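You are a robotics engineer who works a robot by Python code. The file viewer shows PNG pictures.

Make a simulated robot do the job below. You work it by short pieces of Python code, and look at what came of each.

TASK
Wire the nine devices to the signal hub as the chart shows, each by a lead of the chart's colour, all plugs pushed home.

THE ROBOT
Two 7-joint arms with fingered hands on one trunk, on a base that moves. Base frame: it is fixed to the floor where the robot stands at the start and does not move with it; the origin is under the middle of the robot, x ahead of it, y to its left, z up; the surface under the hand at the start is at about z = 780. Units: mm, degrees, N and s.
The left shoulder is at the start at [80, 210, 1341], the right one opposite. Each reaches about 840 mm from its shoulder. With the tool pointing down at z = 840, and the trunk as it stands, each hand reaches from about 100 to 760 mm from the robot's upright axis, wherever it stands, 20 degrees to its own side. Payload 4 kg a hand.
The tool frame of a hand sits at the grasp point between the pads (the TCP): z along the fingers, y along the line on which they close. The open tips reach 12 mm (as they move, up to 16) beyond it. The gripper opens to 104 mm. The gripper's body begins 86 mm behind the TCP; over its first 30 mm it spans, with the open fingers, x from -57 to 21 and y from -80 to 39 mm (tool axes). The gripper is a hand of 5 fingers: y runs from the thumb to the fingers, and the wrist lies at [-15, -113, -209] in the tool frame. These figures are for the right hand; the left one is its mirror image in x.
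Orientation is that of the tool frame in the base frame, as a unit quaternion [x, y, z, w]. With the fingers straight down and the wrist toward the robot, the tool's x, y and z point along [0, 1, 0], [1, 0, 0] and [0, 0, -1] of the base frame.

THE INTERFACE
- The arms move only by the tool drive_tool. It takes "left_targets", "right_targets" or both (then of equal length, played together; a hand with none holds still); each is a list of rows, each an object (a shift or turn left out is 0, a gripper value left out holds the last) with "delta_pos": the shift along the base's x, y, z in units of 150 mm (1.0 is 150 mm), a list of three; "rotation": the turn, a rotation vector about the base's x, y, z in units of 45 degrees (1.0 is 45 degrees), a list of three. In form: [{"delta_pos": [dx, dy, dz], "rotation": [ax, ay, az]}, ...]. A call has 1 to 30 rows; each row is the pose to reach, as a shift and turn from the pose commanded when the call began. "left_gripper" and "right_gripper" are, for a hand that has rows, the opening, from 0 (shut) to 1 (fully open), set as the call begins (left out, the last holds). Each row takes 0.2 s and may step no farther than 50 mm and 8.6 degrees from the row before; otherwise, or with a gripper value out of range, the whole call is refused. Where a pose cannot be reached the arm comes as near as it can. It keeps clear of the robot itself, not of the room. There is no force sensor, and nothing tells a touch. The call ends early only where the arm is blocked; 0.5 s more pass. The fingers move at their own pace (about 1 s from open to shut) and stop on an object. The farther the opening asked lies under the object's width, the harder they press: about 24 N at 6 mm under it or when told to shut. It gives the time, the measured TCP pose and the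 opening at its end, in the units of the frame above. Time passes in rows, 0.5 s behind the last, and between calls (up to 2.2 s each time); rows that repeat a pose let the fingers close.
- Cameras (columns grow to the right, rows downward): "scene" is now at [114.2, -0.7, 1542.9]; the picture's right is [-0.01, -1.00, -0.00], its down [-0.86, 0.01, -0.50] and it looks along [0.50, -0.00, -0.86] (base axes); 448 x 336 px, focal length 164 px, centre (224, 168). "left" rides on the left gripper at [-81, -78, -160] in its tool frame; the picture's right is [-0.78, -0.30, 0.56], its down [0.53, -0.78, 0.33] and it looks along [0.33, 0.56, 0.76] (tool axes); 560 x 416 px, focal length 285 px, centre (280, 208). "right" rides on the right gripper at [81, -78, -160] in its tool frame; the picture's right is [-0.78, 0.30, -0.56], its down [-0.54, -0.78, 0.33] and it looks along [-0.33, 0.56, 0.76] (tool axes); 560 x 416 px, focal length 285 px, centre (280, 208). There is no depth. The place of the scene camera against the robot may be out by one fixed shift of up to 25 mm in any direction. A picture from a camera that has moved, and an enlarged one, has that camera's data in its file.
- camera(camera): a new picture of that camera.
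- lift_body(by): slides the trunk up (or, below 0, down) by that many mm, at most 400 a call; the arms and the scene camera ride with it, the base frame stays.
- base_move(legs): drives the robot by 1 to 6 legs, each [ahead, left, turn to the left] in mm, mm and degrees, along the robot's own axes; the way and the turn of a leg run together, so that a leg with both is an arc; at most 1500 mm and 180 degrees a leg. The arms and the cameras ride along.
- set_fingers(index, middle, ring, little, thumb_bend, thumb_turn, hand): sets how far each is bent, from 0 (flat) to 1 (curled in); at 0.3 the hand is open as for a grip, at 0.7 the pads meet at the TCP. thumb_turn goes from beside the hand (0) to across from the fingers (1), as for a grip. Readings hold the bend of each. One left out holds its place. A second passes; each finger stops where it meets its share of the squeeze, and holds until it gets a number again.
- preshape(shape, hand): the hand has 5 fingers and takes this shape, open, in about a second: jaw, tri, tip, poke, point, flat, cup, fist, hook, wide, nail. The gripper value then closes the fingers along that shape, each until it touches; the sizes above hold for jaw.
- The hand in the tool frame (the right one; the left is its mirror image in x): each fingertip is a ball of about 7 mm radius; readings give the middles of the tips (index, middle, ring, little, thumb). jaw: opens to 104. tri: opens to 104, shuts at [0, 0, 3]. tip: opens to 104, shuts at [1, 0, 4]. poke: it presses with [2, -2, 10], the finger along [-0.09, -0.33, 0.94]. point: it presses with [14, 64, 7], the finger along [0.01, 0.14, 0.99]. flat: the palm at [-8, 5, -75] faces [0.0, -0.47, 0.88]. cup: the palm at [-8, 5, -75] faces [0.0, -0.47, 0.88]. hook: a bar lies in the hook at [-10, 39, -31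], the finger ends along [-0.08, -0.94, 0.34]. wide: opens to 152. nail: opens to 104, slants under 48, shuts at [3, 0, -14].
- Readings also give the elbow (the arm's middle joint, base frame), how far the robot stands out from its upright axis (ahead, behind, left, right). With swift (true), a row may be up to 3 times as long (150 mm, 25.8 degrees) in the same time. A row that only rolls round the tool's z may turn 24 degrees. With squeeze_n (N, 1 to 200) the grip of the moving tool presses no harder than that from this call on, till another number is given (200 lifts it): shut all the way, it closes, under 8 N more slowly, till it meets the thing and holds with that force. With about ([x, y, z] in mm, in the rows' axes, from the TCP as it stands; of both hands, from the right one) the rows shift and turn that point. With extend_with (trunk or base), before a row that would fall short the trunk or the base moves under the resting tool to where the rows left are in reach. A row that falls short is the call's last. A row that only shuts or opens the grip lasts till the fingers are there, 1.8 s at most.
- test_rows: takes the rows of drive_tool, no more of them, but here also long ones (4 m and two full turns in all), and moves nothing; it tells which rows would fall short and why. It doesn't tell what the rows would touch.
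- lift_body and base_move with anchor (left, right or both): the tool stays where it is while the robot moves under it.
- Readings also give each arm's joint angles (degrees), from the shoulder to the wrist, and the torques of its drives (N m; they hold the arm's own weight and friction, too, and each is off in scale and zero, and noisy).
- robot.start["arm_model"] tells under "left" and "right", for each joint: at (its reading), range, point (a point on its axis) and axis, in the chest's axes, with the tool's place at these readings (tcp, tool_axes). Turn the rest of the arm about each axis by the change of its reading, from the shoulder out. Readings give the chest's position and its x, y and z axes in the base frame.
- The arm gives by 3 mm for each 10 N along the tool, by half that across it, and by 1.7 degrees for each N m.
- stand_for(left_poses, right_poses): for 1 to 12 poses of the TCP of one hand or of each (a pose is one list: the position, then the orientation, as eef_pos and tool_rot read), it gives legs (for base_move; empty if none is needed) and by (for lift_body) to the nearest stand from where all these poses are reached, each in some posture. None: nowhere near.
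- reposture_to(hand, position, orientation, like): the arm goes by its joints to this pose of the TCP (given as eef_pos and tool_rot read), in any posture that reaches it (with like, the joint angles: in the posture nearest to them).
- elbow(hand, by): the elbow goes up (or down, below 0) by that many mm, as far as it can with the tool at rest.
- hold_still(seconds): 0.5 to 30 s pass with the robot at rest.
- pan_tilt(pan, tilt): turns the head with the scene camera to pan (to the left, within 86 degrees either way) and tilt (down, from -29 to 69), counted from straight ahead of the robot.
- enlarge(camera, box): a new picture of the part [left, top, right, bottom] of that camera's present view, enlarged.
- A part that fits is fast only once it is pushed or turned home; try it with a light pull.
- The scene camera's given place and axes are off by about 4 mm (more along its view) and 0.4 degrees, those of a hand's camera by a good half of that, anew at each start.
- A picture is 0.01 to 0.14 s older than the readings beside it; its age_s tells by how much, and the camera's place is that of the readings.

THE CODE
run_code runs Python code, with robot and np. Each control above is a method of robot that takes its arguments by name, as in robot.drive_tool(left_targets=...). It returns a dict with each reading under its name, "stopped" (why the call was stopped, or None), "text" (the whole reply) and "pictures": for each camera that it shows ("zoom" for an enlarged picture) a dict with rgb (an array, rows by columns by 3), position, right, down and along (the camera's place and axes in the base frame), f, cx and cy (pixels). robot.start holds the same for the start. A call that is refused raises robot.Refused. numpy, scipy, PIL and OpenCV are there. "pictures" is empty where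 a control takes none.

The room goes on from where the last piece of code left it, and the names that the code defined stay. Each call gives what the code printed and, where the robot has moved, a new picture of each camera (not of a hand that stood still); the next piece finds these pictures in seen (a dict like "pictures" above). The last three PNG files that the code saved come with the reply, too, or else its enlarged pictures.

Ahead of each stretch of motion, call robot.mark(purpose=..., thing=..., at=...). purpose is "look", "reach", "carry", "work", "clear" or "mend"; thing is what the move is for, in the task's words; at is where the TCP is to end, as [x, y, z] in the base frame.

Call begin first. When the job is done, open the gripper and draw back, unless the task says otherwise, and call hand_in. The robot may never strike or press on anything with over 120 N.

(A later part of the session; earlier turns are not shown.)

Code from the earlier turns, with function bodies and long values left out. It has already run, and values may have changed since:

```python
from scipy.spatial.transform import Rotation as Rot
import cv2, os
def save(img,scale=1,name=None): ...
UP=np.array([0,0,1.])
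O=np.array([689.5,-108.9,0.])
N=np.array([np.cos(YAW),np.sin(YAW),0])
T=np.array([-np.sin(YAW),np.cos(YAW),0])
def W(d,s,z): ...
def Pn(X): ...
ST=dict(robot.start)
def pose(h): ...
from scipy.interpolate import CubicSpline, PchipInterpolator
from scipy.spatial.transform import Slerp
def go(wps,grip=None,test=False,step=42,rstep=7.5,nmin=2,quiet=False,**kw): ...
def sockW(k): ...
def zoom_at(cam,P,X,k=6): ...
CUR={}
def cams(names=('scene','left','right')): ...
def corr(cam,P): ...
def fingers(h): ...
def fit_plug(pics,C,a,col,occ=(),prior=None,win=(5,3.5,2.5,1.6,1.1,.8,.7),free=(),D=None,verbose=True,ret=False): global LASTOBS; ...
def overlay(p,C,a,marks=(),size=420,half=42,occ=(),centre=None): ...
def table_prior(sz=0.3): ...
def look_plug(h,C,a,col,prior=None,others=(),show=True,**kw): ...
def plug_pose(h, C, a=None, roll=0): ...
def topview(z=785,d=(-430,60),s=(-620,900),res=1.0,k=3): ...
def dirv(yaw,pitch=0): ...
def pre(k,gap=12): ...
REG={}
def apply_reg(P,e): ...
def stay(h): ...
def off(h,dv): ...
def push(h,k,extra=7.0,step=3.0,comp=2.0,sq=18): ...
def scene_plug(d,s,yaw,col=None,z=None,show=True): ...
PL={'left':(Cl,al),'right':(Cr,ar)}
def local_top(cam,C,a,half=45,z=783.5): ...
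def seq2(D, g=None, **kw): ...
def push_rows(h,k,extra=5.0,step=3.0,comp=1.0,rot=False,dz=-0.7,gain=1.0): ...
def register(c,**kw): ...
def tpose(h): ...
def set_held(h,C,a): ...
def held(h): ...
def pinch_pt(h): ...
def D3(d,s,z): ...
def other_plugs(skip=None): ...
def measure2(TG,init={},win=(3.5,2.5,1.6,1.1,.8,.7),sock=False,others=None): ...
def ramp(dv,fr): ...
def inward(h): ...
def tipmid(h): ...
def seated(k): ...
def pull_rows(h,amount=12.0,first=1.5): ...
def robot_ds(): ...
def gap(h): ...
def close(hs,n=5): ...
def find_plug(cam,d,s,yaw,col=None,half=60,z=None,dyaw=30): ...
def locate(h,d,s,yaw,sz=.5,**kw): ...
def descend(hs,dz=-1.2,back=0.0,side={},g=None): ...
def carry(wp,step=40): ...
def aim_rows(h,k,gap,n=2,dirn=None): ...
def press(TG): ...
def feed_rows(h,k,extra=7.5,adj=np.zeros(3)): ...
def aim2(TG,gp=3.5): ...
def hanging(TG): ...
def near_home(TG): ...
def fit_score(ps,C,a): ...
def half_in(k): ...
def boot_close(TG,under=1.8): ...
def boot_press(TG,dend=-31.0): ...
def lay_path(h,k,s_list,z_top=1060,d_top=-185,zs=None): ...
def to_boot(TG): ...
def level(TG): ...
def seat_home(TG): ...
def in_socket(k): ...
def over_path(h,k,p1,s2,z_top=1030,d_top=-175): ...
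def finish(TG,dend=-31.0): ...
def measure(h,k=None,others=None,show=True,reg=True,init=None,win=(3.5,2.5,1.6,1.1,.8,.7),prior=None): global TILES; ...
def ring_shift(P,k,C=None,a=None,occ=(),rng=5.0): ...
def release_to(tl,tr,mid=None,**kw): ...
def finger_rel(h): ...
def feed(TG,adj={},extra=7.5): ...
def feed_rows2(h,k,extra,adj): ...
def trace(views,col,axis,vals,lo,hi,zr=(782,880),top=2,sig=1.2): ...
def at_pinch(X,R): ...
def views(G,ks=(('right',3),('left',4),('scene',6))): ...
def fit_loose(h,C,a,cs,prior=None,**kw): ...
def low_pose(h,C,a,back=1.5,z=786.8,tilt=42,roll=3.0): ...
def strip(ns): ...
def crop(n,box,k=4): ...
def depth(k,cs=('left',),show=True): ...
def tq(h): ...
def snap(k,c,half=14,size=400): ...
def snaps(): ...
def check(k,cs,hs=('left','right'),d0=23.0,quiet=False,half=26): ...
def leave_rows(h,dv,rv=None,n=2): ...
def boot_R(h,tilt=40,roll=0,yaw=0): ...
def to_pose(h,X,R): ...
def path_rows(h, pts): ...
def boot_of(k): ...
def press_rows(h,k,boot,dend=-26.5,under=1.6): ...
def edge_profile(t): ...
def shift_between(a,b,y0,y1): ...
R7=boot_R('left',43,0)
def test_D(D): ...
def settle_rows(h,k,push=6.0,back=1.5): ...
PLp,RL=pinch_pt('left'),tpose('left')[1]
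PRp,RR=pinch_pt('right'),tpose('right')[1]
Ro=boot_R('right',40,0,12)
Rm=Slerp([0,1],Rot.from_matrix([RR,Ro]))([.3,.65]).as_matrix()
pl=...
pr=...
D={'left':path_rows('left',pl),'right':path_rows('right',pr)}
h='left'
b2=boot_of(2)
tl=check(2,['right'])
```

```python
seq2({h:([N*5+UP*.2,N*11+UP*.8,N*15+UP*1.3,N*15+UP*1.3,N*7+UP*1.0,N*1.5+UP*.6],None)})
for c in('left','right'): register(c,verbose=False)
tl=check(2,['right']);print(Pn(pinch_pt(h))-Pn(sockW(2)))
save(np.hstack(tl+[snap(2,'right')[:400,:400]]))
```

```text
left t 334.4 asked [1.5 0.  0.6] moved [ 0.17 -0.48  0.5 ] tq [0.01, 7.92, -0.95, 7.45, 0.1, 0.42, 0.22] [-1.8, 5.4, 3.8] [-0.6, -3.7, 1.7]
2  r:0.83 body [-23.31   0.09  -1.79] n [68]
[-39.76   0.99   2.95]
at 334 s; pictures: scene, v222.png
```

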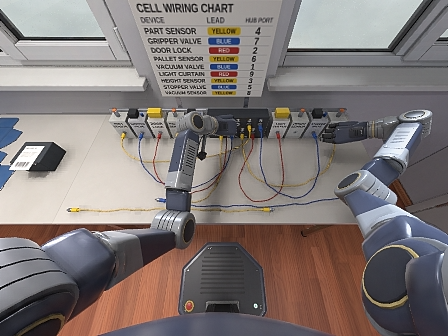

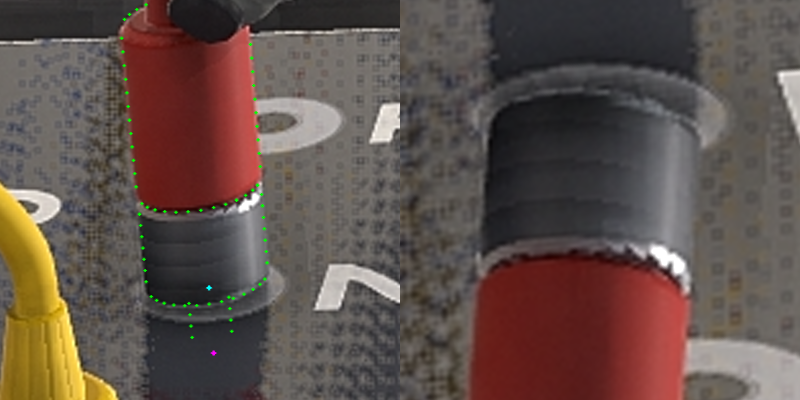

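```python
b2=boot_of(2);dv=b2-UP*1.1-pinch_pt(h);print(Pn(b2)-Pn(sockW(2)))
seq2({h:([-N*1.5,dv*.6,dv],None)},g=0.18,squeeze_n=10)
register('left',verbose=False);dv=b2-UP*1.1-pinch_pt(h);print(Pn(O+dv))
seq2({h:([dv,dv,dv],None)},g=0,squeeze_n=10)
for c in('left','right'): register(c,verbose=False)
tl=check(2,['right'],half=34);print(Pn(pinch_pt(h))-Pn(boot_of(2)),gap(h))
save(np.hstack(tl),2)
```

```text
[-43.76   0.14  -3.21]
left t 335.6 asked [-4.   -0.85 -7.26] moved [-5.07  0.75 -8.3 ] tq [-0.56, 9.65, -1.12, 8.71, 0.36, 0.51, 0.27] [-1.0, 16.2, 4.2] [-0.7, -16.4, 3.9]
[ 0.94 -1.22 -0.  ]
left t 336.7 asked [ 0.94 -1.22 -0.  ] moved [ 0.15 -2.3   0.6 ] tq [-0.54, 9.06, -0.92, 8.6, 0.36, 0.57, 0.26] [-1.6, 5.8, 4.1] [0.4, -9.6, 2.5]
2  r:0.86 body [-23.25  -0.06  -1.56] n [73]
[-0.69 -1.43 -1.34] 15.399999999999999
at 337 s; pictures: scene, left, v223.png
```

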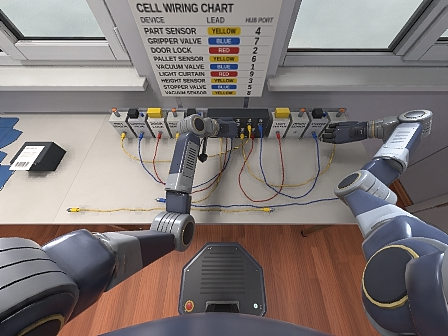

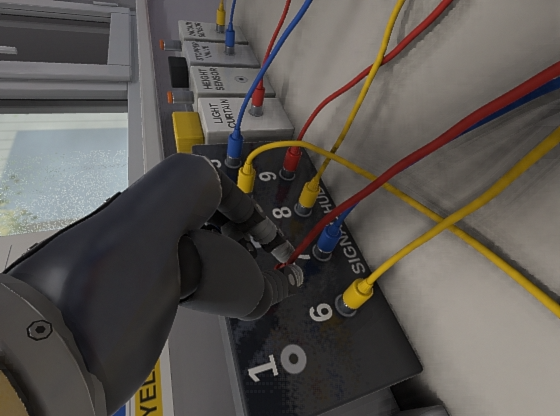

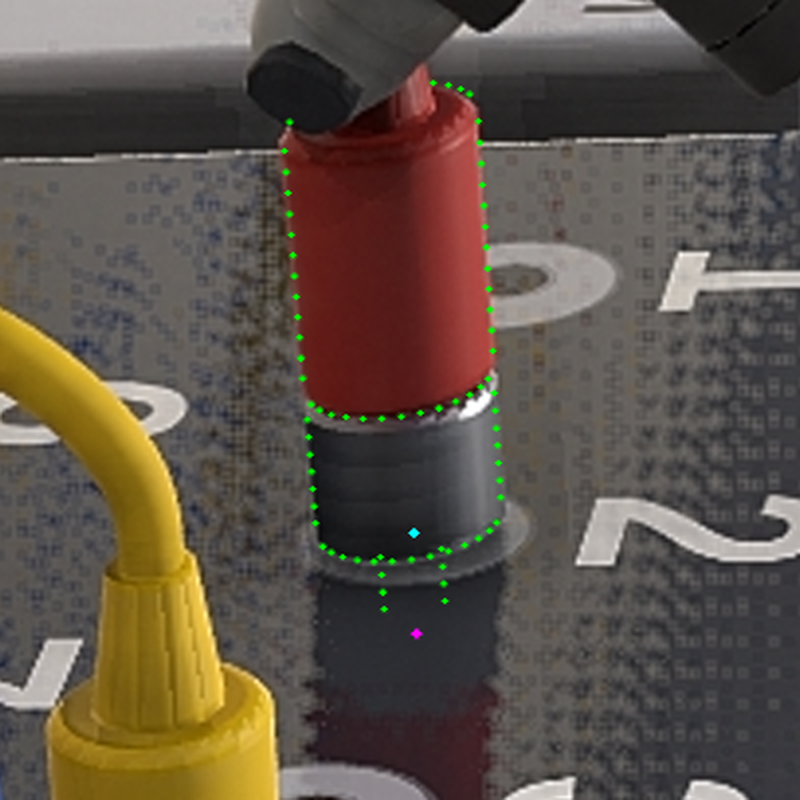

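```python
def press2(h,k,dend=-28.0,back=-40.0):
    b=boot_of(k);e=b-sockW(k);lift=-UP*(e@UP)*1.0-T*np.clip((pinch_pt(h)-sockW(k))@T,-1.5,1.5)*0.6;d=(pinch_pt(h)-sockW(k))@N
    ax=dend-d;bk=back-d
    first=[lift+N*ax*.1] if np.linalg.norm(lift)>1.5 else []
    return first+[lift+N*ax*f for f in(.3,.65,1,1)]+[lift+N*(bk+(ax-bk)*f) for f in(.45,0)],None
seq2({h:press2(h,2)})
for c in('left','right'): register(c,verbose=False)
tl=check(2,['right']);print(Pn(pinch_pt(h))-Pn(sockW(2)))
save(np.hstack(tl+[snap(2,'right')[:400,:400]]))
```

```text
left t 338.6 asked [4.41 0.9  2.62] moved [5.74 0.87 2.8 ] tq [-0.53, 9.25, -1.15, 8.51, 0.39, 0.89, 0.17] [-5.7, 5.8, 5.1] [-1.8, -9.9, 2.9]
2  r:0.85 body [-23.05   0.06  -1.07] n [66]
[-38.67   0.85  -0.64]
at 339 s; pictures: scene, left, v224.png
```

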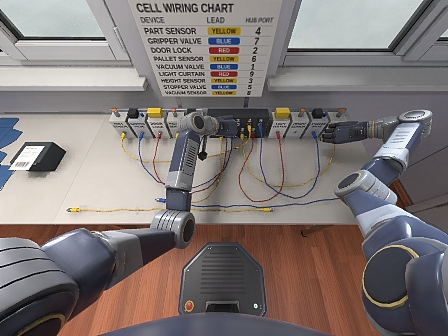

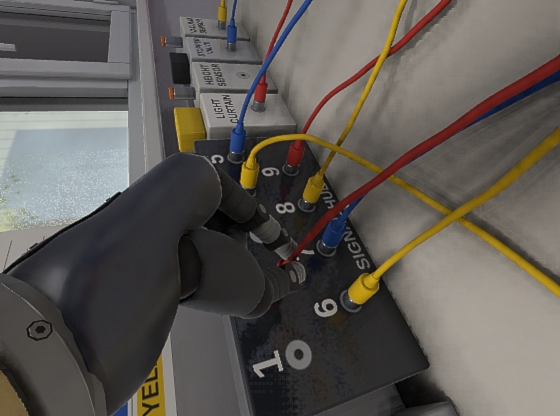

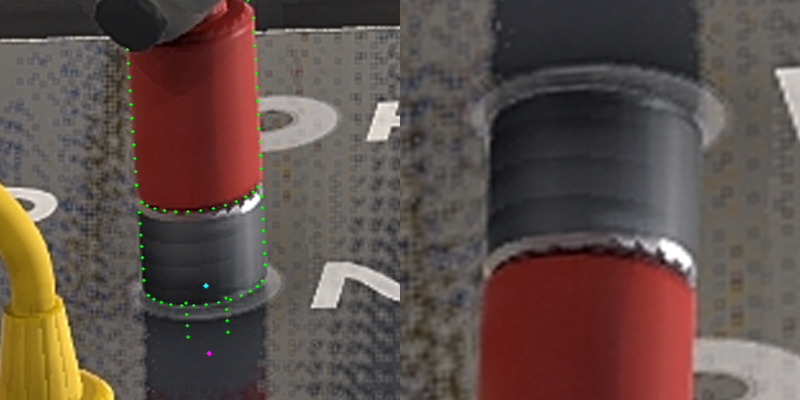

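```python
def hop(h,k,d0,ztop=None,tilt=40,dz=-1.2,g=0.19):
    # open, leave the present boot, and come down astride the boot at k
    P0,R0=pinch_pt(h),tpose(h)[1];R1=boot_R(h,tilt,0);b=sockW(k)-N*(d0+20.5)
    A=P0+D3(-9,0,16);Bq=b+D3(-7,0,17);ds=Pn(Bq)[1]-Pn(A)[1];zt=ztop or max(A[2],Bq[2])+12
    pts=np.array([A,W(Pn(A)[0]-12,Pn(A)[1]+ds*.22,zt),W(Pn(Bq)[0]-12,Pn(Bq)[1]-ds*.2,max(Bq[2]+14,zt-abs(A[2]-Bq[2])*.6)),Bq])
    t=np.r_[0,np.cumsum(np.linalg.norm(np.diff(pts,axis=0),axis=1))];n=int(np.ceil(t[-1]/40));mid=PchipInterpolator(t,pts)(np.linspace(0,t[-1],n+1))
    Rs=Slerp([0,1],Rot.from_matrix([R0,R1]))(np.linspace(0,1,n+1)).as_matrix()
    return path_rows(h,[(P0-N*.5,R0),(P0-N*2,R0)]+list(zip(mid,Rs))+[(b+D3(-2,0,4),R1),(b+UP*dz,R1)])
def regs(*cs):
    for c in cs or('left','right'): register(c,verbose=False)
robot.mark(purpose='mend',thing='plug in the pallet sensor (stands out): press it home',at=(sockW('pal')-N*44).tolist())
D={h:hop(h,'pal',23.9)}
if test_D(D):
    seq2(D,g=0.19,squeeze_n=10);regs('left','right','scene')
    tl=check('pal',['right'],d0=23.9)+check(2,['left','right','scene']);print(Pn(pinch_pt(h))-Pn(boot_of('pal')));save(np.hstack(tl))
    for k in (7,6): check(k,['left','right','scene'])
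```

```text
every row is in reach
left t 342.1 asked [ -5.58 226.66 -50.42] moved [ -6.1  227.44 -50.  ] tq [-0.5, 8.33, -1.36, 7.25, 0.59, 0.03, 0.2] [-0.2, 18.0, 4.8] [0.3, -18.3, 2.6]
pal  r:no ring body [-23.4   -0.09  -0.83] n [40]
2  l:0.99 r:0.92 s:0.99 body [-22.8    0.9   -0.62] n [76, 72, 74]
[-1.07  0.11 -0.19]
7  l:0.99 r:0.99 s:0.99 body [-22.8    0.2    1.57] n [64, 67, 73]
6  l:0.98 r:no ring s:0.99 body [-22.25  -0.45  -0.28] n [73, 27, 73]
at 342 s; pictures: scene, left, v225.png
```

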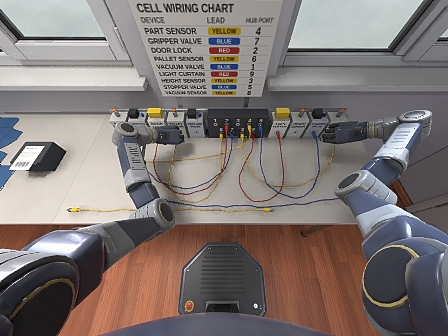

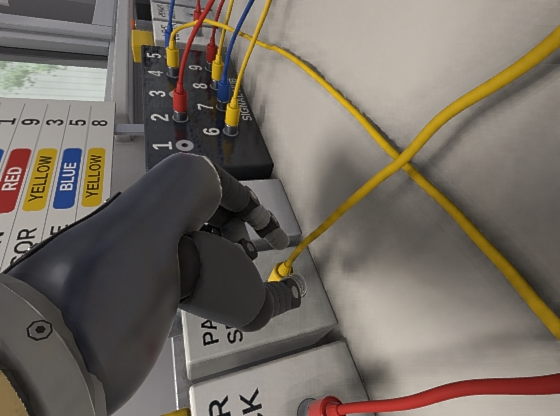

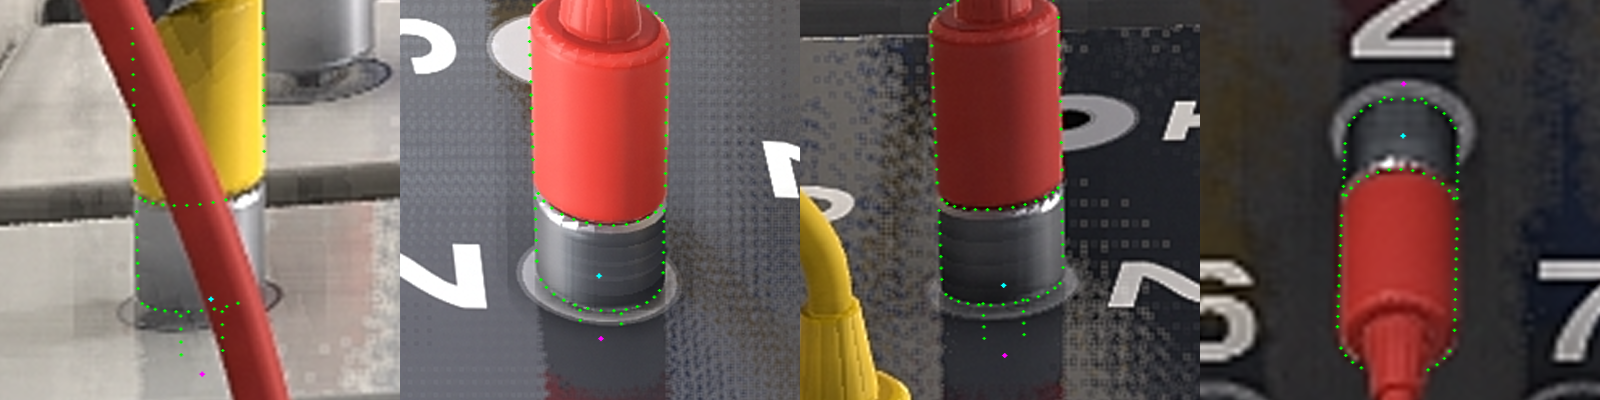

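```python
b=sockW('pal')+D3(-44.3,0,0.8)
seq2({h:press_rows(h,'pal',b,dend=-27.5,under=1.1)},g=0,squeeze_n=10)
regs();tl=check('pal',['right']);print(Pn(pinch_pt(h))-Pn(sockW('pal')),gap(h));save(np.hstack(tl+[snap('pal','right')[:400,:400]]))
```

```text
left t 345.7 asked [ 5.98 -0.03 -0.13] moved [6.22 0.33 0.1 ] tq [-0.67, 9.67, -1.53, 8.61, 0.72, 0.14, 0.18] [-3.0, 5.6, 5.1] [-2.1, -9.6, 2.5]
pal  r:no ring body [-22.41  -0.03  -2.07] n [39]
[-38.75   0.49  -0.99] 15.2
at 346 s; pictures: scene, left, v226.png
```

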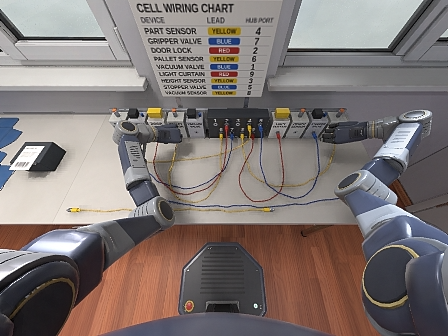

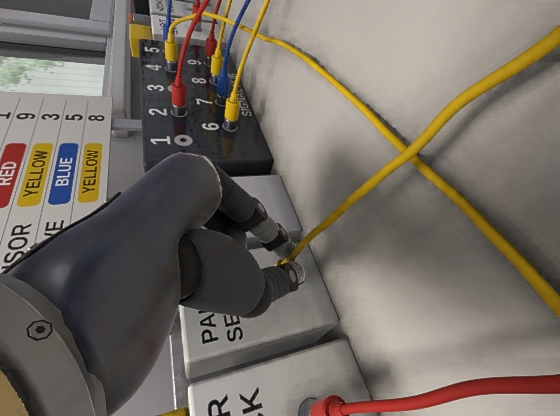

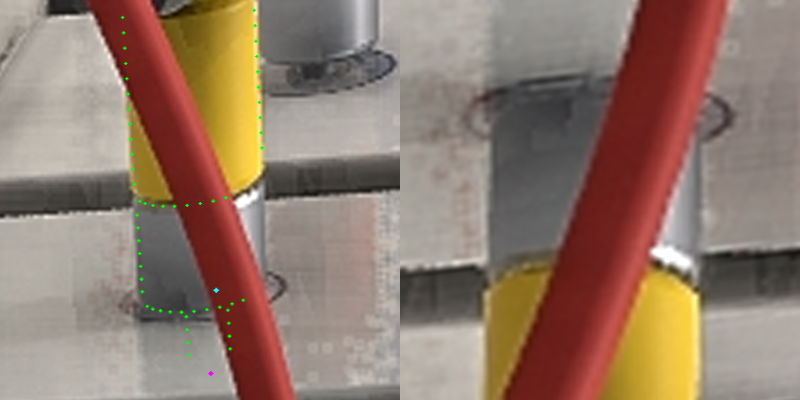

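```python
robot.mark(purpose='mend',thing='plug in the door lock (stands out): press it home',at=(sockW('door')-N*45).tolist())
D={h:hop(h,'door',25.4,dz=-0.9)}
if test_D(D):
    seq2(D,g=0.19,squeeze_n=10);regs('left','right','scene')
    tl=check('door',['right'],d0=25.4)+check('pal',['left','right','scene']);print(Pn(pinch_pt(h))-Pn(sockW('door')));save(np.hstack(tl))
```

```text
every row is in reach
left t 348.3 asked [-7.15 84.53  0.08] moved [-8.16 84.23 -1.6 ] tq [-0.51, 9.57, -1.33, 7.36, 0.59, -0.06, 0.24] [0.2, 17.1, 3.6] [-0.2, -17.7, 3.1]
door  r:no ring body [-25.01  -0.01  -1.52] n [59]
pal  l:no ring r:no ring s:0.62 body [-21.77   0.51  -0.9 ] n [8, 45, 72]
[-47.02  -0.41  -2.28]
at 348 s; pictures: scene, left, v227.png
```

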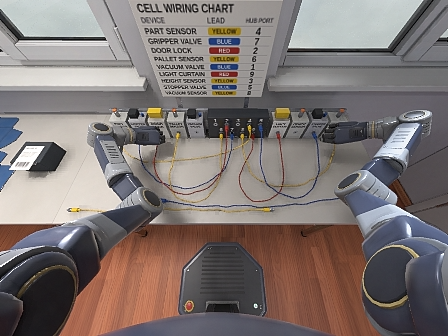

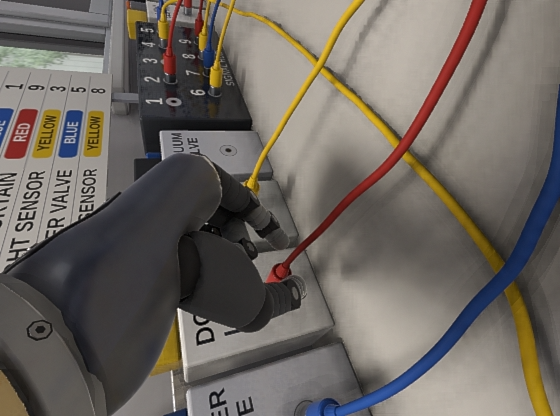

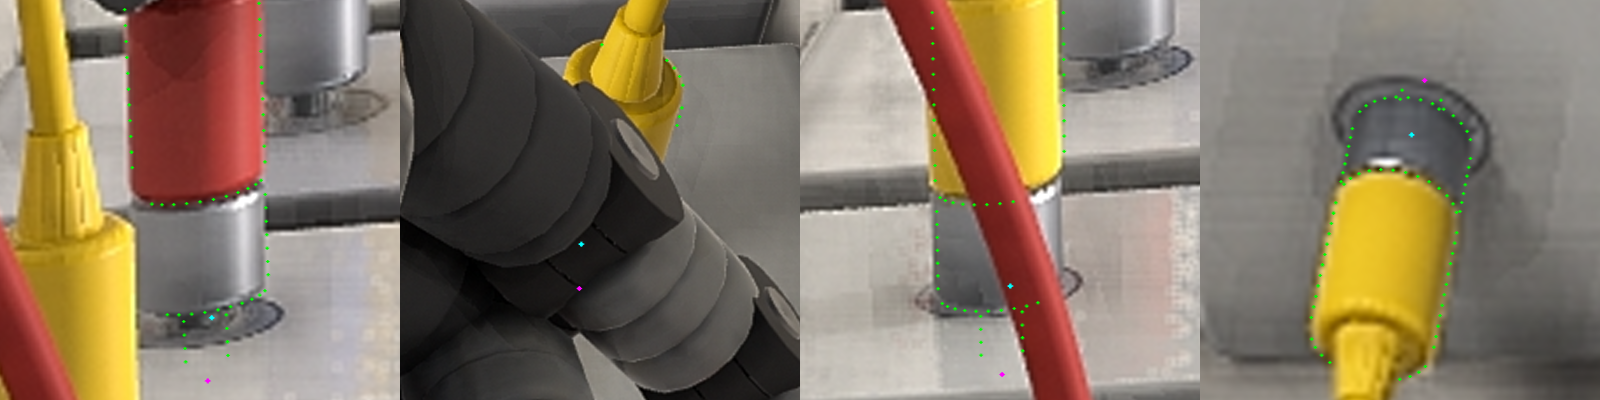

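```python
b=sockW('door')+D3(-45.8,0,0.2)
seq2({h:press_rows(h,'door',b,dend=-27.0,under=1.3)},g=0,squeeze_n=10)
regs();tl=check('door',['right']);print(Pn(pinch_pt(h))-Pn(sockW('door')),gap(h));save(np.hstack(tl+[snap('door','right')[:400,:400]]))
```

```text
left t 350.7 asked [8.02 0.41 1.18] moved [ 8.75 -1.01  0.9 ] tq [-1.02, 11.73, -0.97, 8.32, 0.99, 0.78, 0.04] [-2.0, 4.9, 3.2] [-2.0, -9.5, 3.0]
door  r:no ring body [-22.36  -0.23  -2.18] n [48]
[-38.4   -1.6   -0.77] 14.4
at 351 s; pictures: scene, left, v228.png
```

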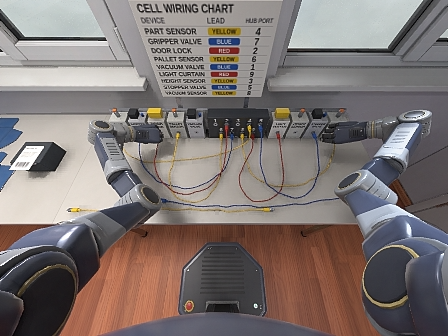

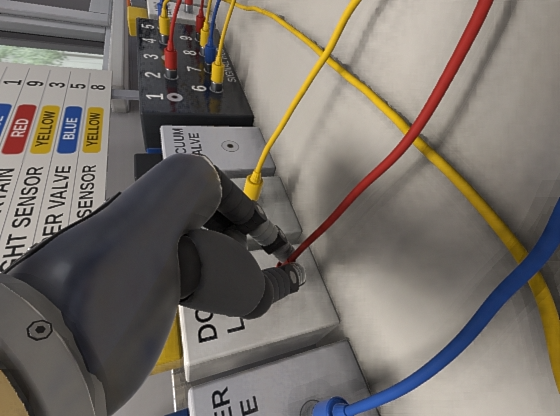

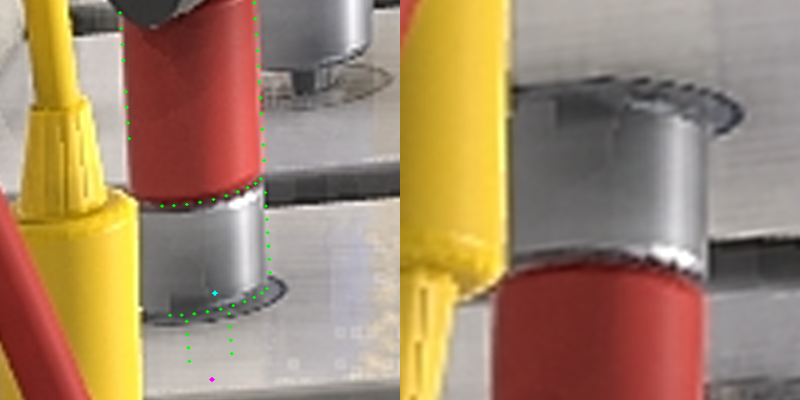

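```python
robot.mark(purpose='mend',thing='plug in the gripper valve (stands out): press it home',at=(sockW('gv')-N*46).tolist())
D={h:hop(h,'gv',26.3,dz=-0.5)}
if test_D(D):
    seq2(D,g=0.19,squeeze_n=10);regs('left','right','scene')
    tl=check('gv',['right'],d0=26.3)+check('door',['right','scene']);e=Pn(pinch_pt(h))-Pn(sockW('gv'));print(e)
    if abs(e[1])<4 and abs(e[2])<4.5 and -51<e[0]<-43:
        b=sockW('gv')+D3(-46.6,0,0.0)
        seq2({h:press_rows(h,'gv',b,dend=-26.5,under=1.4)},g=0,squeeze_n=10)
        regs();tl+=check('gv',['right']);print(Pn(pinch_pt(h))-Pn(sockW('gv')),gap(h))
    save(np.hstack(tl))
```

```text
every row is in reach
left t 354.0 asked [-8.4  86.62  0.27] moved [-7.08 87.12  0.9 ] tq [-0.56, 10.74, -1.02, 7.28, 0.67, -0.4, 0.27] [0.0, 18.1, 4.0] [0.0, -16.5, 3.8]
gv  r:no ring body [-26.17  -0.39  -1.91] n [41]
door  r:0.64 s:no ring body [-22.71  -0.4    0.57] n [64, 69]
[-45.5    0.17  -0.17]
left t 357.2 asked [ 6.5  -0.17 -1.03] moved [ 6.77  0.72 -0.6 ] tq [0.79, 10.8, -1.0, 7.13, 0.33, -0.28, 0.3] [-1.6, 6.6, 4.8] [-1.8, -6.9, 2.4]
gv  r:no ring body [-22.71  -0.38  -1.43] n [38]
[-38.48   1.09  -0.76] 13.5
at 357 s; pictures: scene, left, v229.png
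```

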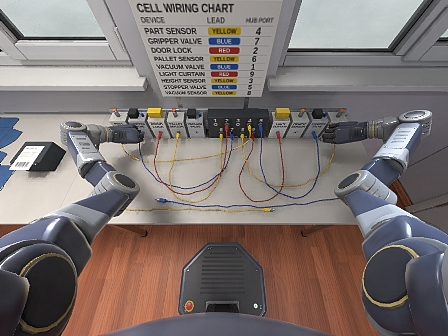

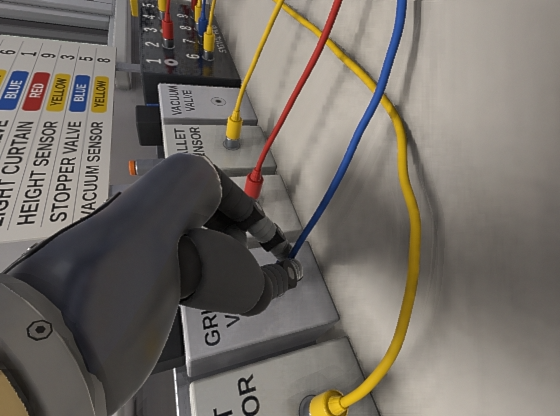

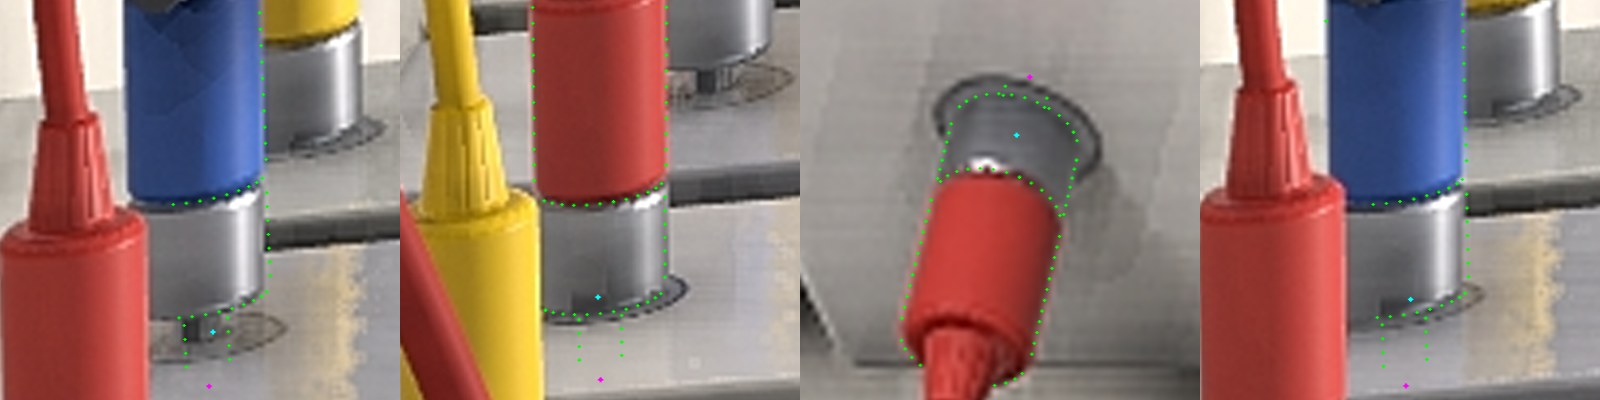

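```python
save(topview(d=(-430,20),s=(-620,760),res=0.9))
COL='blue'
Cl,al=find_plug('scene',-321,306,80,half=30);Cr,ar=find_plug('scene',-311,-430,-85,half=40)
```

```text
found 0.99 [-325.   302.   788.6]
found 0.27 [-315.  -390.   788.6]
at 357 s; pictures: v230.png
```

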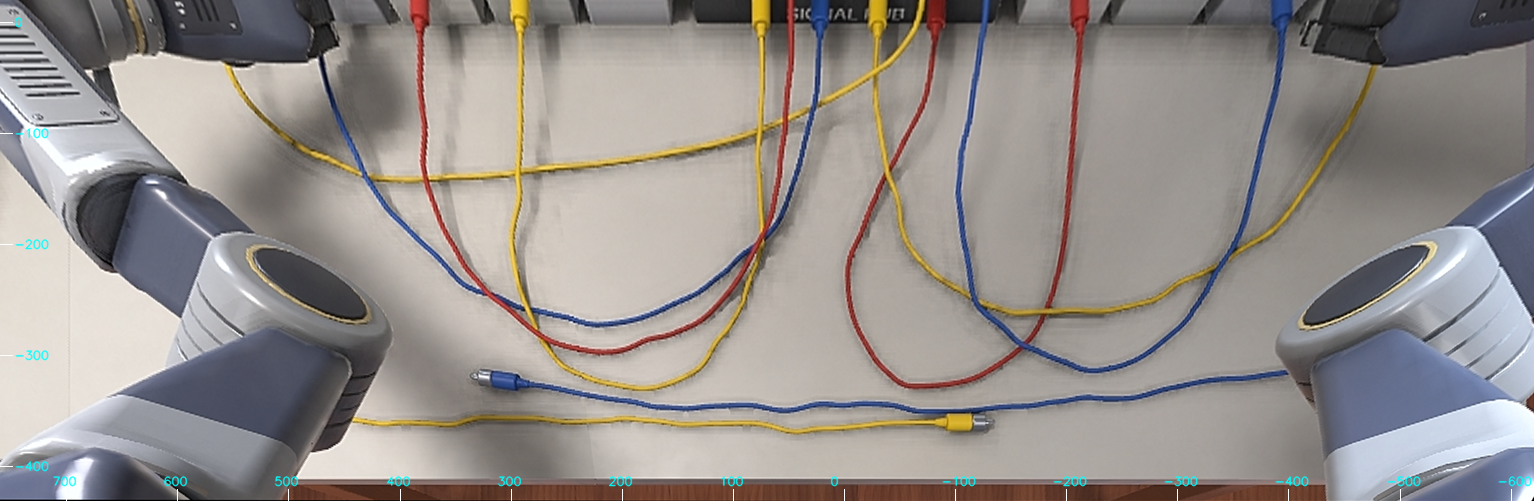

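```python
regs('left','right','scene');tl=[]
P=apply_reg(corr('scene',zoom_at('scene',CUR['scene'],Cl,6)),REG['scene']);Cl,al=fit_plug([P],Cl,al,'blue',prior=table_prior(.5))
p,R=low_pose('left',Cl,al,back=1.5,z=786.8,tilt=40,roll=2.0)
Ro=boot_R('right',40,0,0)
wpL=[at_pinch(W(-120,440,885),boot_R('left',40,0,15)),at_pinch(W(-240,370,885),boot_R('left',40,0,55)),(p+UP*55,R)]
wpR=[at_pinch(W(-105,-330,900),boot_R('right',40,0,10)),at_pinch(W(-125,-240,912),boot_R('right',40,0,5)),at_pinch(W(-135,-190,912),Ro)]
t=go({'left':wpL+[(p,R)],'right':wpR+[wpR[-1]]},test=True)
```

```text
fit n [80] rms 0.39 C [-323.36  304.32  788.55] yaw 80.9 pitch -0.1 sd [0.23 0.22 0.5  0.19 0.2 ] {}
13 rows: every row is in reach
left fingertips at the last pose, as now bent (base frame): [[419.0, 237.0, 787.0], [400.0, 209.0, 840.0], [400.0, 217.0, 856.0], [401.0, 224.0, 867.0], [407.0, 240.0, 786.0]]
right fingertips at the last pose, as now bent (base frame): [[530.0, -257.0, 912.0], [501.0, -275.0, 956.0], [507.0, -280.0, 974.0], [512.0, -282.0, 985.0], [524.0, -295.0, 912.0]]
at 357 s; pictures: scene, 3062_zoom.png, 3063_zoom.png, 3064_zoom.png
```

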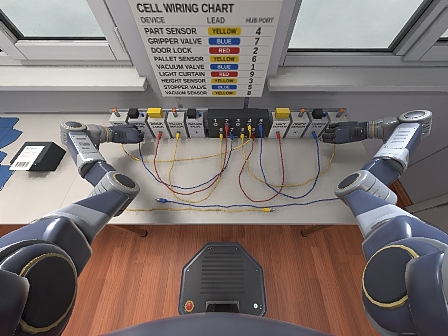

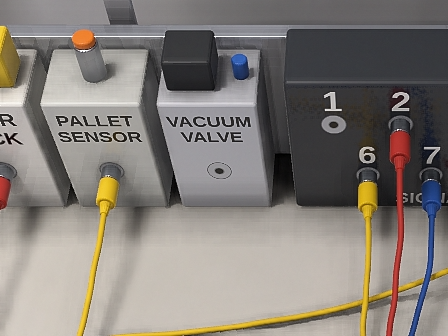

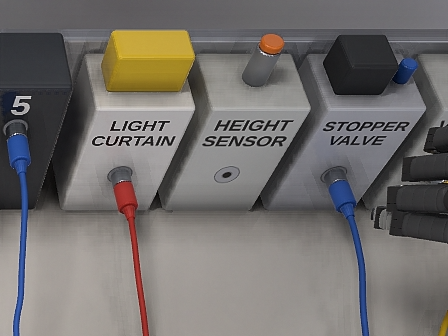

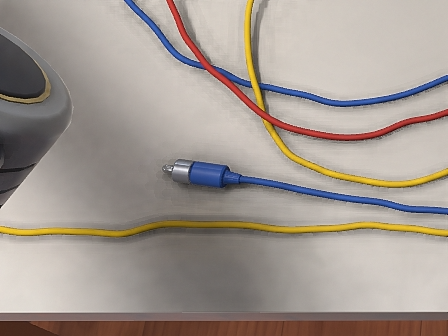

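```python
def leave(hs,g=0.22):
    D={}
    for h in hs:
        P0,R0=pinch_pt(h),tpose(h)[1];D[h]=path_rows(h,[(P0-N*.5,R0),(P0-N*2,R0),(P0+D3(-9,0,16),R0)])
    seq2(D,g=g,squeeze_n=10)
robot.mark(purpose='reach',thing='blue lead for the vacuum valve (left plug)',at=Cl.tolist())
leave(['left'],0.23)
go({'left':wpL,'right':wpR})
tl=locate('left',-323,304,81,half=20)
regs('right','scene')
for k in ('gv','door','pal','part'): tl+=[cv2.resize(check(k,['right','scene'])[0],(420,420))]
save(np.vstack([np.hstack(tl[:3]),np.hstack(tl[3:])]))
```

```text
left t 358.9 asked [-9.  0. 16.] moved [-11.79   1.76  18.  ] tq [-0.21, 11.6, -1.35, 6.99, 0.56, -0.27, 0.25] [0.0, 19.1, 4.8] [0.5, -20.0, 3.2]
left t 362.2 dsz [-321.27  298.12  844.2 ] w 25.4 q [-15.0, -26.0, -12.0, 122.0, -52.0, -67.0, 11.0]
right t 362.2 dsz [-135.82 -190.99  914.5 ] w 23.5 q [12.0, 24.0, 20.0, 92.0, 44.0, -100.0, -120.0]
  err left [ 1.83 -2.16 -0.54] [0.06 0.01 0.01]
  err right [ 1.62 -1.99 -0.41] [-0.12  0.16  0.23]
found 0.99 [-325.   302.   788.6]
fit n [71] rms 0.39 C [-323.93  305.29  788.06] yaw 81.4 pitch -0.3 sd [0.4  0.46 0.39 0.14 0.15] {}
  in tool [-30.93  -5.69  47.13] axis [0.762, -0.009, 0.647] tips [ 0.  19.1  4.8] [  0.5 -20.    3.2]
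gv  r:0.63 s:0.63 body [-22.36   0.64   0.5 ] n [73, 75]
door  r:no ring s:no ring body [-22.33  -0.28  -0.06] n [74, 71]
pal  r:0.68 s:no ring body [-22.48   0.31  -0.18] n [75, 71]
part  r:0.79 s:no ring body [-22.6   -0.64  -0.68] n [74, 74]
at 362 s; pictures: scene, right, left, v231.png
```

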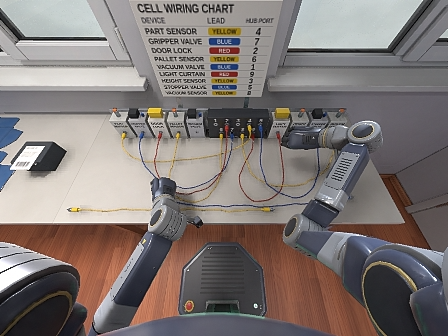

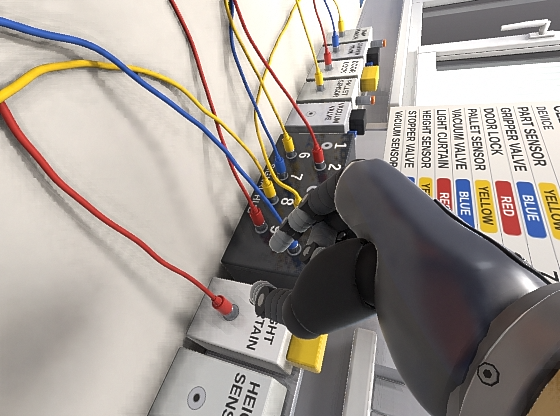

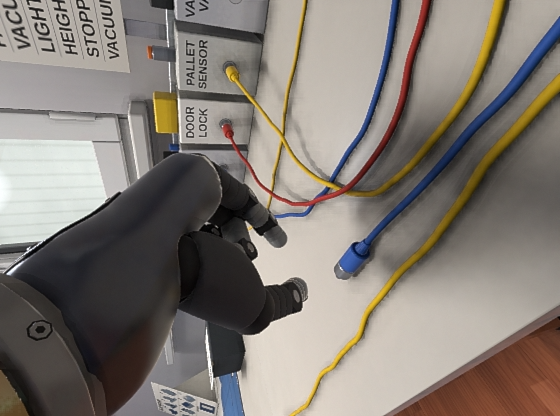

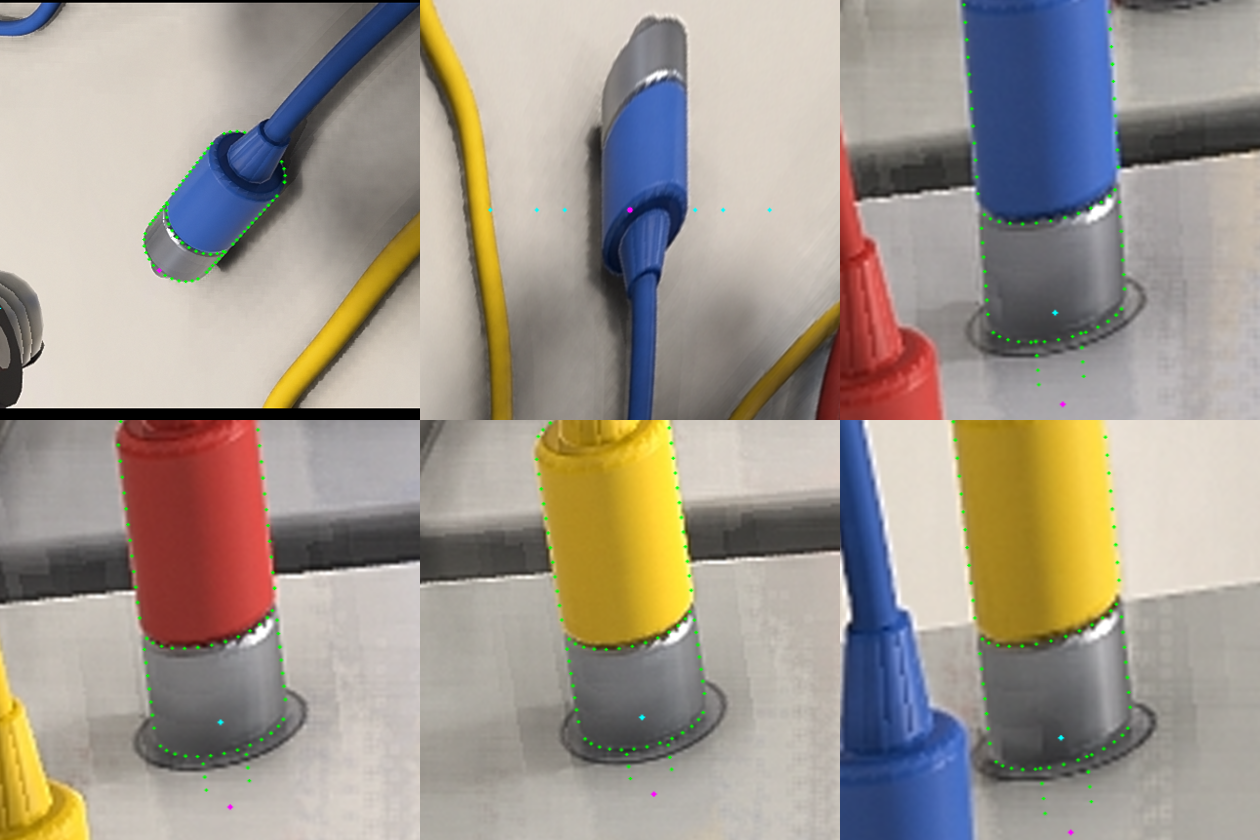

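```python
def low_pick(h,roll,tilt=40,z=786.6,g=None,back=1.5):
    C,a=PL[h];p,R=low_pose(h,C,a,back=back,z=z,tilt=tilt,roll=roll)
    go({h:[(p+UP*20,R),(p+UP*5,R),(p,R)]},step=26,grip=g)
    C,a,tl=look_plug(h,C,a,COL,prior=(lambda C,a,z0=C[2]:[(C[2]-z0)/0.7]));PL[h]=(C,a)
    e=Pn(pinch_pt(h))-Pn(C);print('pinch-plug',e)
    if abs(e[0])<4.5 and abs(e[1])<4.5:
        tl+=close([h],n=4);p,R=pose(h);print([Pn(p+R@np.array(ST[h+'_fingertips'][i])) for i in(0,4)])
    save(np.hstack(tl))
low_pick('left',roll=2.0)
```

```text
left t 363.3 dsz [-324.17  301.93  791.1 ] w 25.5 q [-15.0, -28.0, -11.0, 112.0, -56.0, -60.0, 20.0]
  err left [-0.53  0.67  1.56] [0.1  0.04 0.1 ]
fit n [61] rms 0.26 C [-324.15  304.12  787.59] yaw 81.2 pitch -0.2 sd [0.7  0.74 0.39 0.22 0.18] {}
  in tool [-0.59 -0.42  4.08] axis [0.763, 0.006, 0.647] tips [ 0.  19.1  4.8] [  2.4 -20.1   2.8]
pinch-plug [-0.55  0.36  0.57]
left t 364.8 dsz [-323.51  301.62  791.8 ] w 10.4 q [-15.0, -28.0, -11.0, 112.0, -56.0, -60.0, 20.0]
fit n [40] rms 0.42 C [-322.25  305.29  788.  ] yaw 80.2 pitch -0.1 sd [1.02 1.07 0.58 0.38 0.33] {}
  in tool [0.46 0.56 5.38] axis [0.764, 0.022, 0.645] tips [-0.4  9.9  3.6] [  1.  -13.5   1. ]
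  gap 23.4
[array([-313.32,  302.12,  789.16]), array([-336.64,  305.02,  791.17])]
at 365 s; pictures: scene, left, v232.png
```

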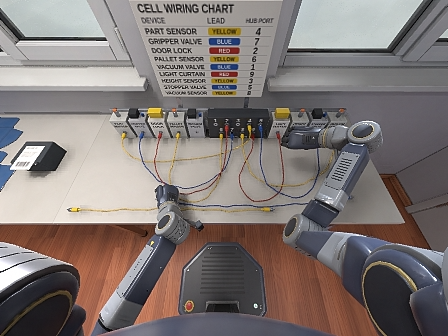

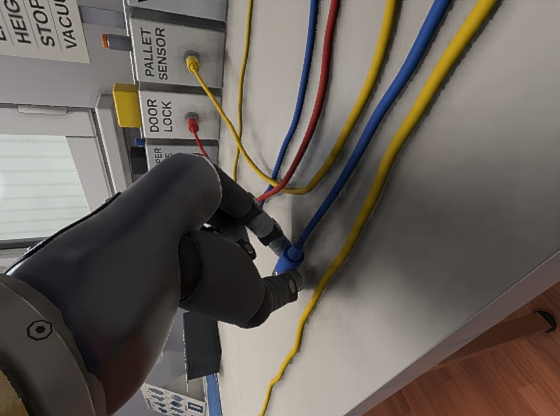

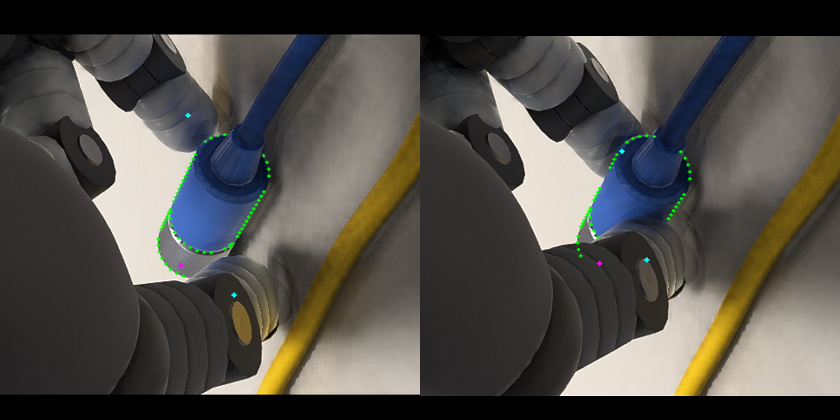

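```python
regs('left','right','scene')
VW=views(W(-135,200,785),(('right',3),('left',2.2),('scene',5)))
VW={c:v for c,v in VW.items() if v is not None};print(list(VW))
o=trace(VW,'yellow','s',[130,160,180,200,220,250],-170,-100,(781,810),top=1)
```

```text
['right', 'left', 'scene']
yellow s 130 [(np.float64(-112.7), np.float64(786.3), [1.0, 0.30000001192092896, 0.8999999761581421])]
yellow s 160 [(np.float64(-118.6), np.float64(786.4), [1.0, 0.30000001192092896, 0.8999999761581421])]
yellow s 180 [(np.float64(-121.2), np.float64(784.3), [1.0, 0.30000001192092896, 0.8999999761581421])]
yellow s 200 [(np.float64(-124.2), np.float64(784.8), [1.0, 1.0, 0.8999999761581421])]
yellow s 220 [(np.float64(-126.6), np.float64(784.5), [1.0, 1.0, 0.8999999761581421])]
yellow s 250 [(np.float64(-131.2), np.float64(787.6), [1.0, 1.0, 0.8999999761581421])]
at 365 s; pictures: 3114_zoom.png, 3115_zoom.png, 3116_zoom.png
```

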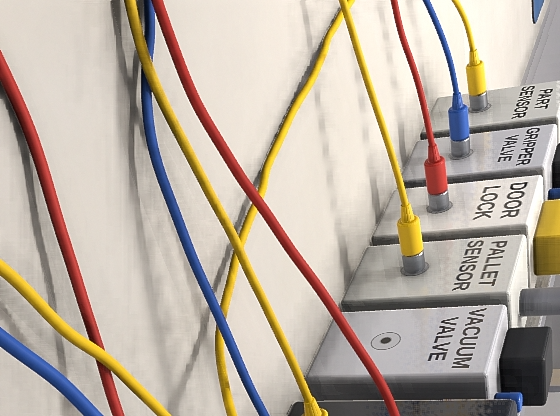

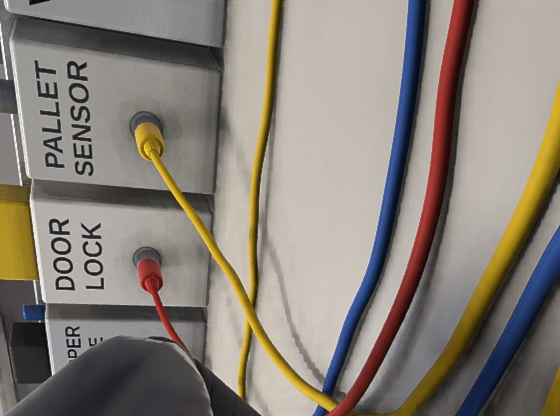

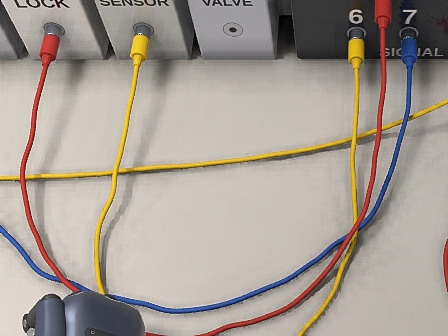

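```python
h='left'
def prop_pose(h,Cn,yaw,tilt=47): return low_pose(h,Cn,dirv(yaw),back=1.5,z=787.0,tilt=tilt,roll=0)
Cn=W(-137,188,790.6);yawP=8
C,a=held(h);p,R=prop_pose(h,Cn,yawP)
wp=[plug_pose(h,C+UP*20+N*4,dirv(78,3)),plug_pose(h,W(-275,255,878),dirv(55,9)),plug_pose(h,W(-205,205,922),dirv(24,12)),plug_pose(h,W(-148,190,875),dirv(10,10)),(p+UP*22,R),(p+UP*9,R),(p+UP*5,R)]
robot.mark(purpose='carry',thing='blue lead to the vacuum valve',at=pre('vv',13).tolist())
r=carry({h:wp},step=38)
if r is not None and gap(h)>19:
    dv=p-pose(h)[0]
    seq2({h:([dv*.1,dv*.5,dv],None)},g=0.185,squeeze_n=10)
    regs('right')
    cams([h,'right']);ps=[corr(h,zoom_at(h,CUR[h],Cn,4)),apply_reg(corr('right',zoom_at('right',CUR['right'],Cn,6)),REG['right'])];occ=fingers(h)
    C,a=fit_plug(ps,Cn,dirv(yawP,7),COL,occ=occ,win=(5,3.5,2.5,1.6,1.1,.8,.7));PL[h]=(C,a);print(Pn(pinch_pt(h))-Pn(C))
    save(np.hstack([overlay(q,C,a,occ=occ,size=500) for q in ps]))
```

```text
13 rows: every row is in reach
left fingertips at the last pose, as now bent (base frame): [[579.0, 86.0, 788.0], [546.0, 101.0, 833.0], [551.0, 104.0, 850.0], [554.0, 105.0, 862.0], [579.0, 110.0, 791.0]]
left t 367.9 dsz [-141.72  185.95  793.1 ] w 9.4 q [-20.0, 1.0, 21.0, 91.0, 42.0, -50.0, -114.0]
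  err left [-0.62 -0.46 -1.49] [0.18 0.08 0.16]
gaps 24.0 38.3
left t 369.6 asked [ 0.62  0.46 -3.51] moved [ 0.74  1.83 -2.6 ] tq [-0.39, 3.11, -0.47, 6.65, 0.12, -0.05, 0.26] [-0.1, 17.4, 3.4] [0.1, -17.3, 3.1]
fit n [54, 39] rms 0.35 C [-139.01  188.17  791.59] yaw 8.1 pitch 3.7 sd [0.1  0.09 0.08 0.16 0.11] {}
[ 0.62  0.99 -3.7 ]
at 370 s; pictures: scene, left, v233.png
```

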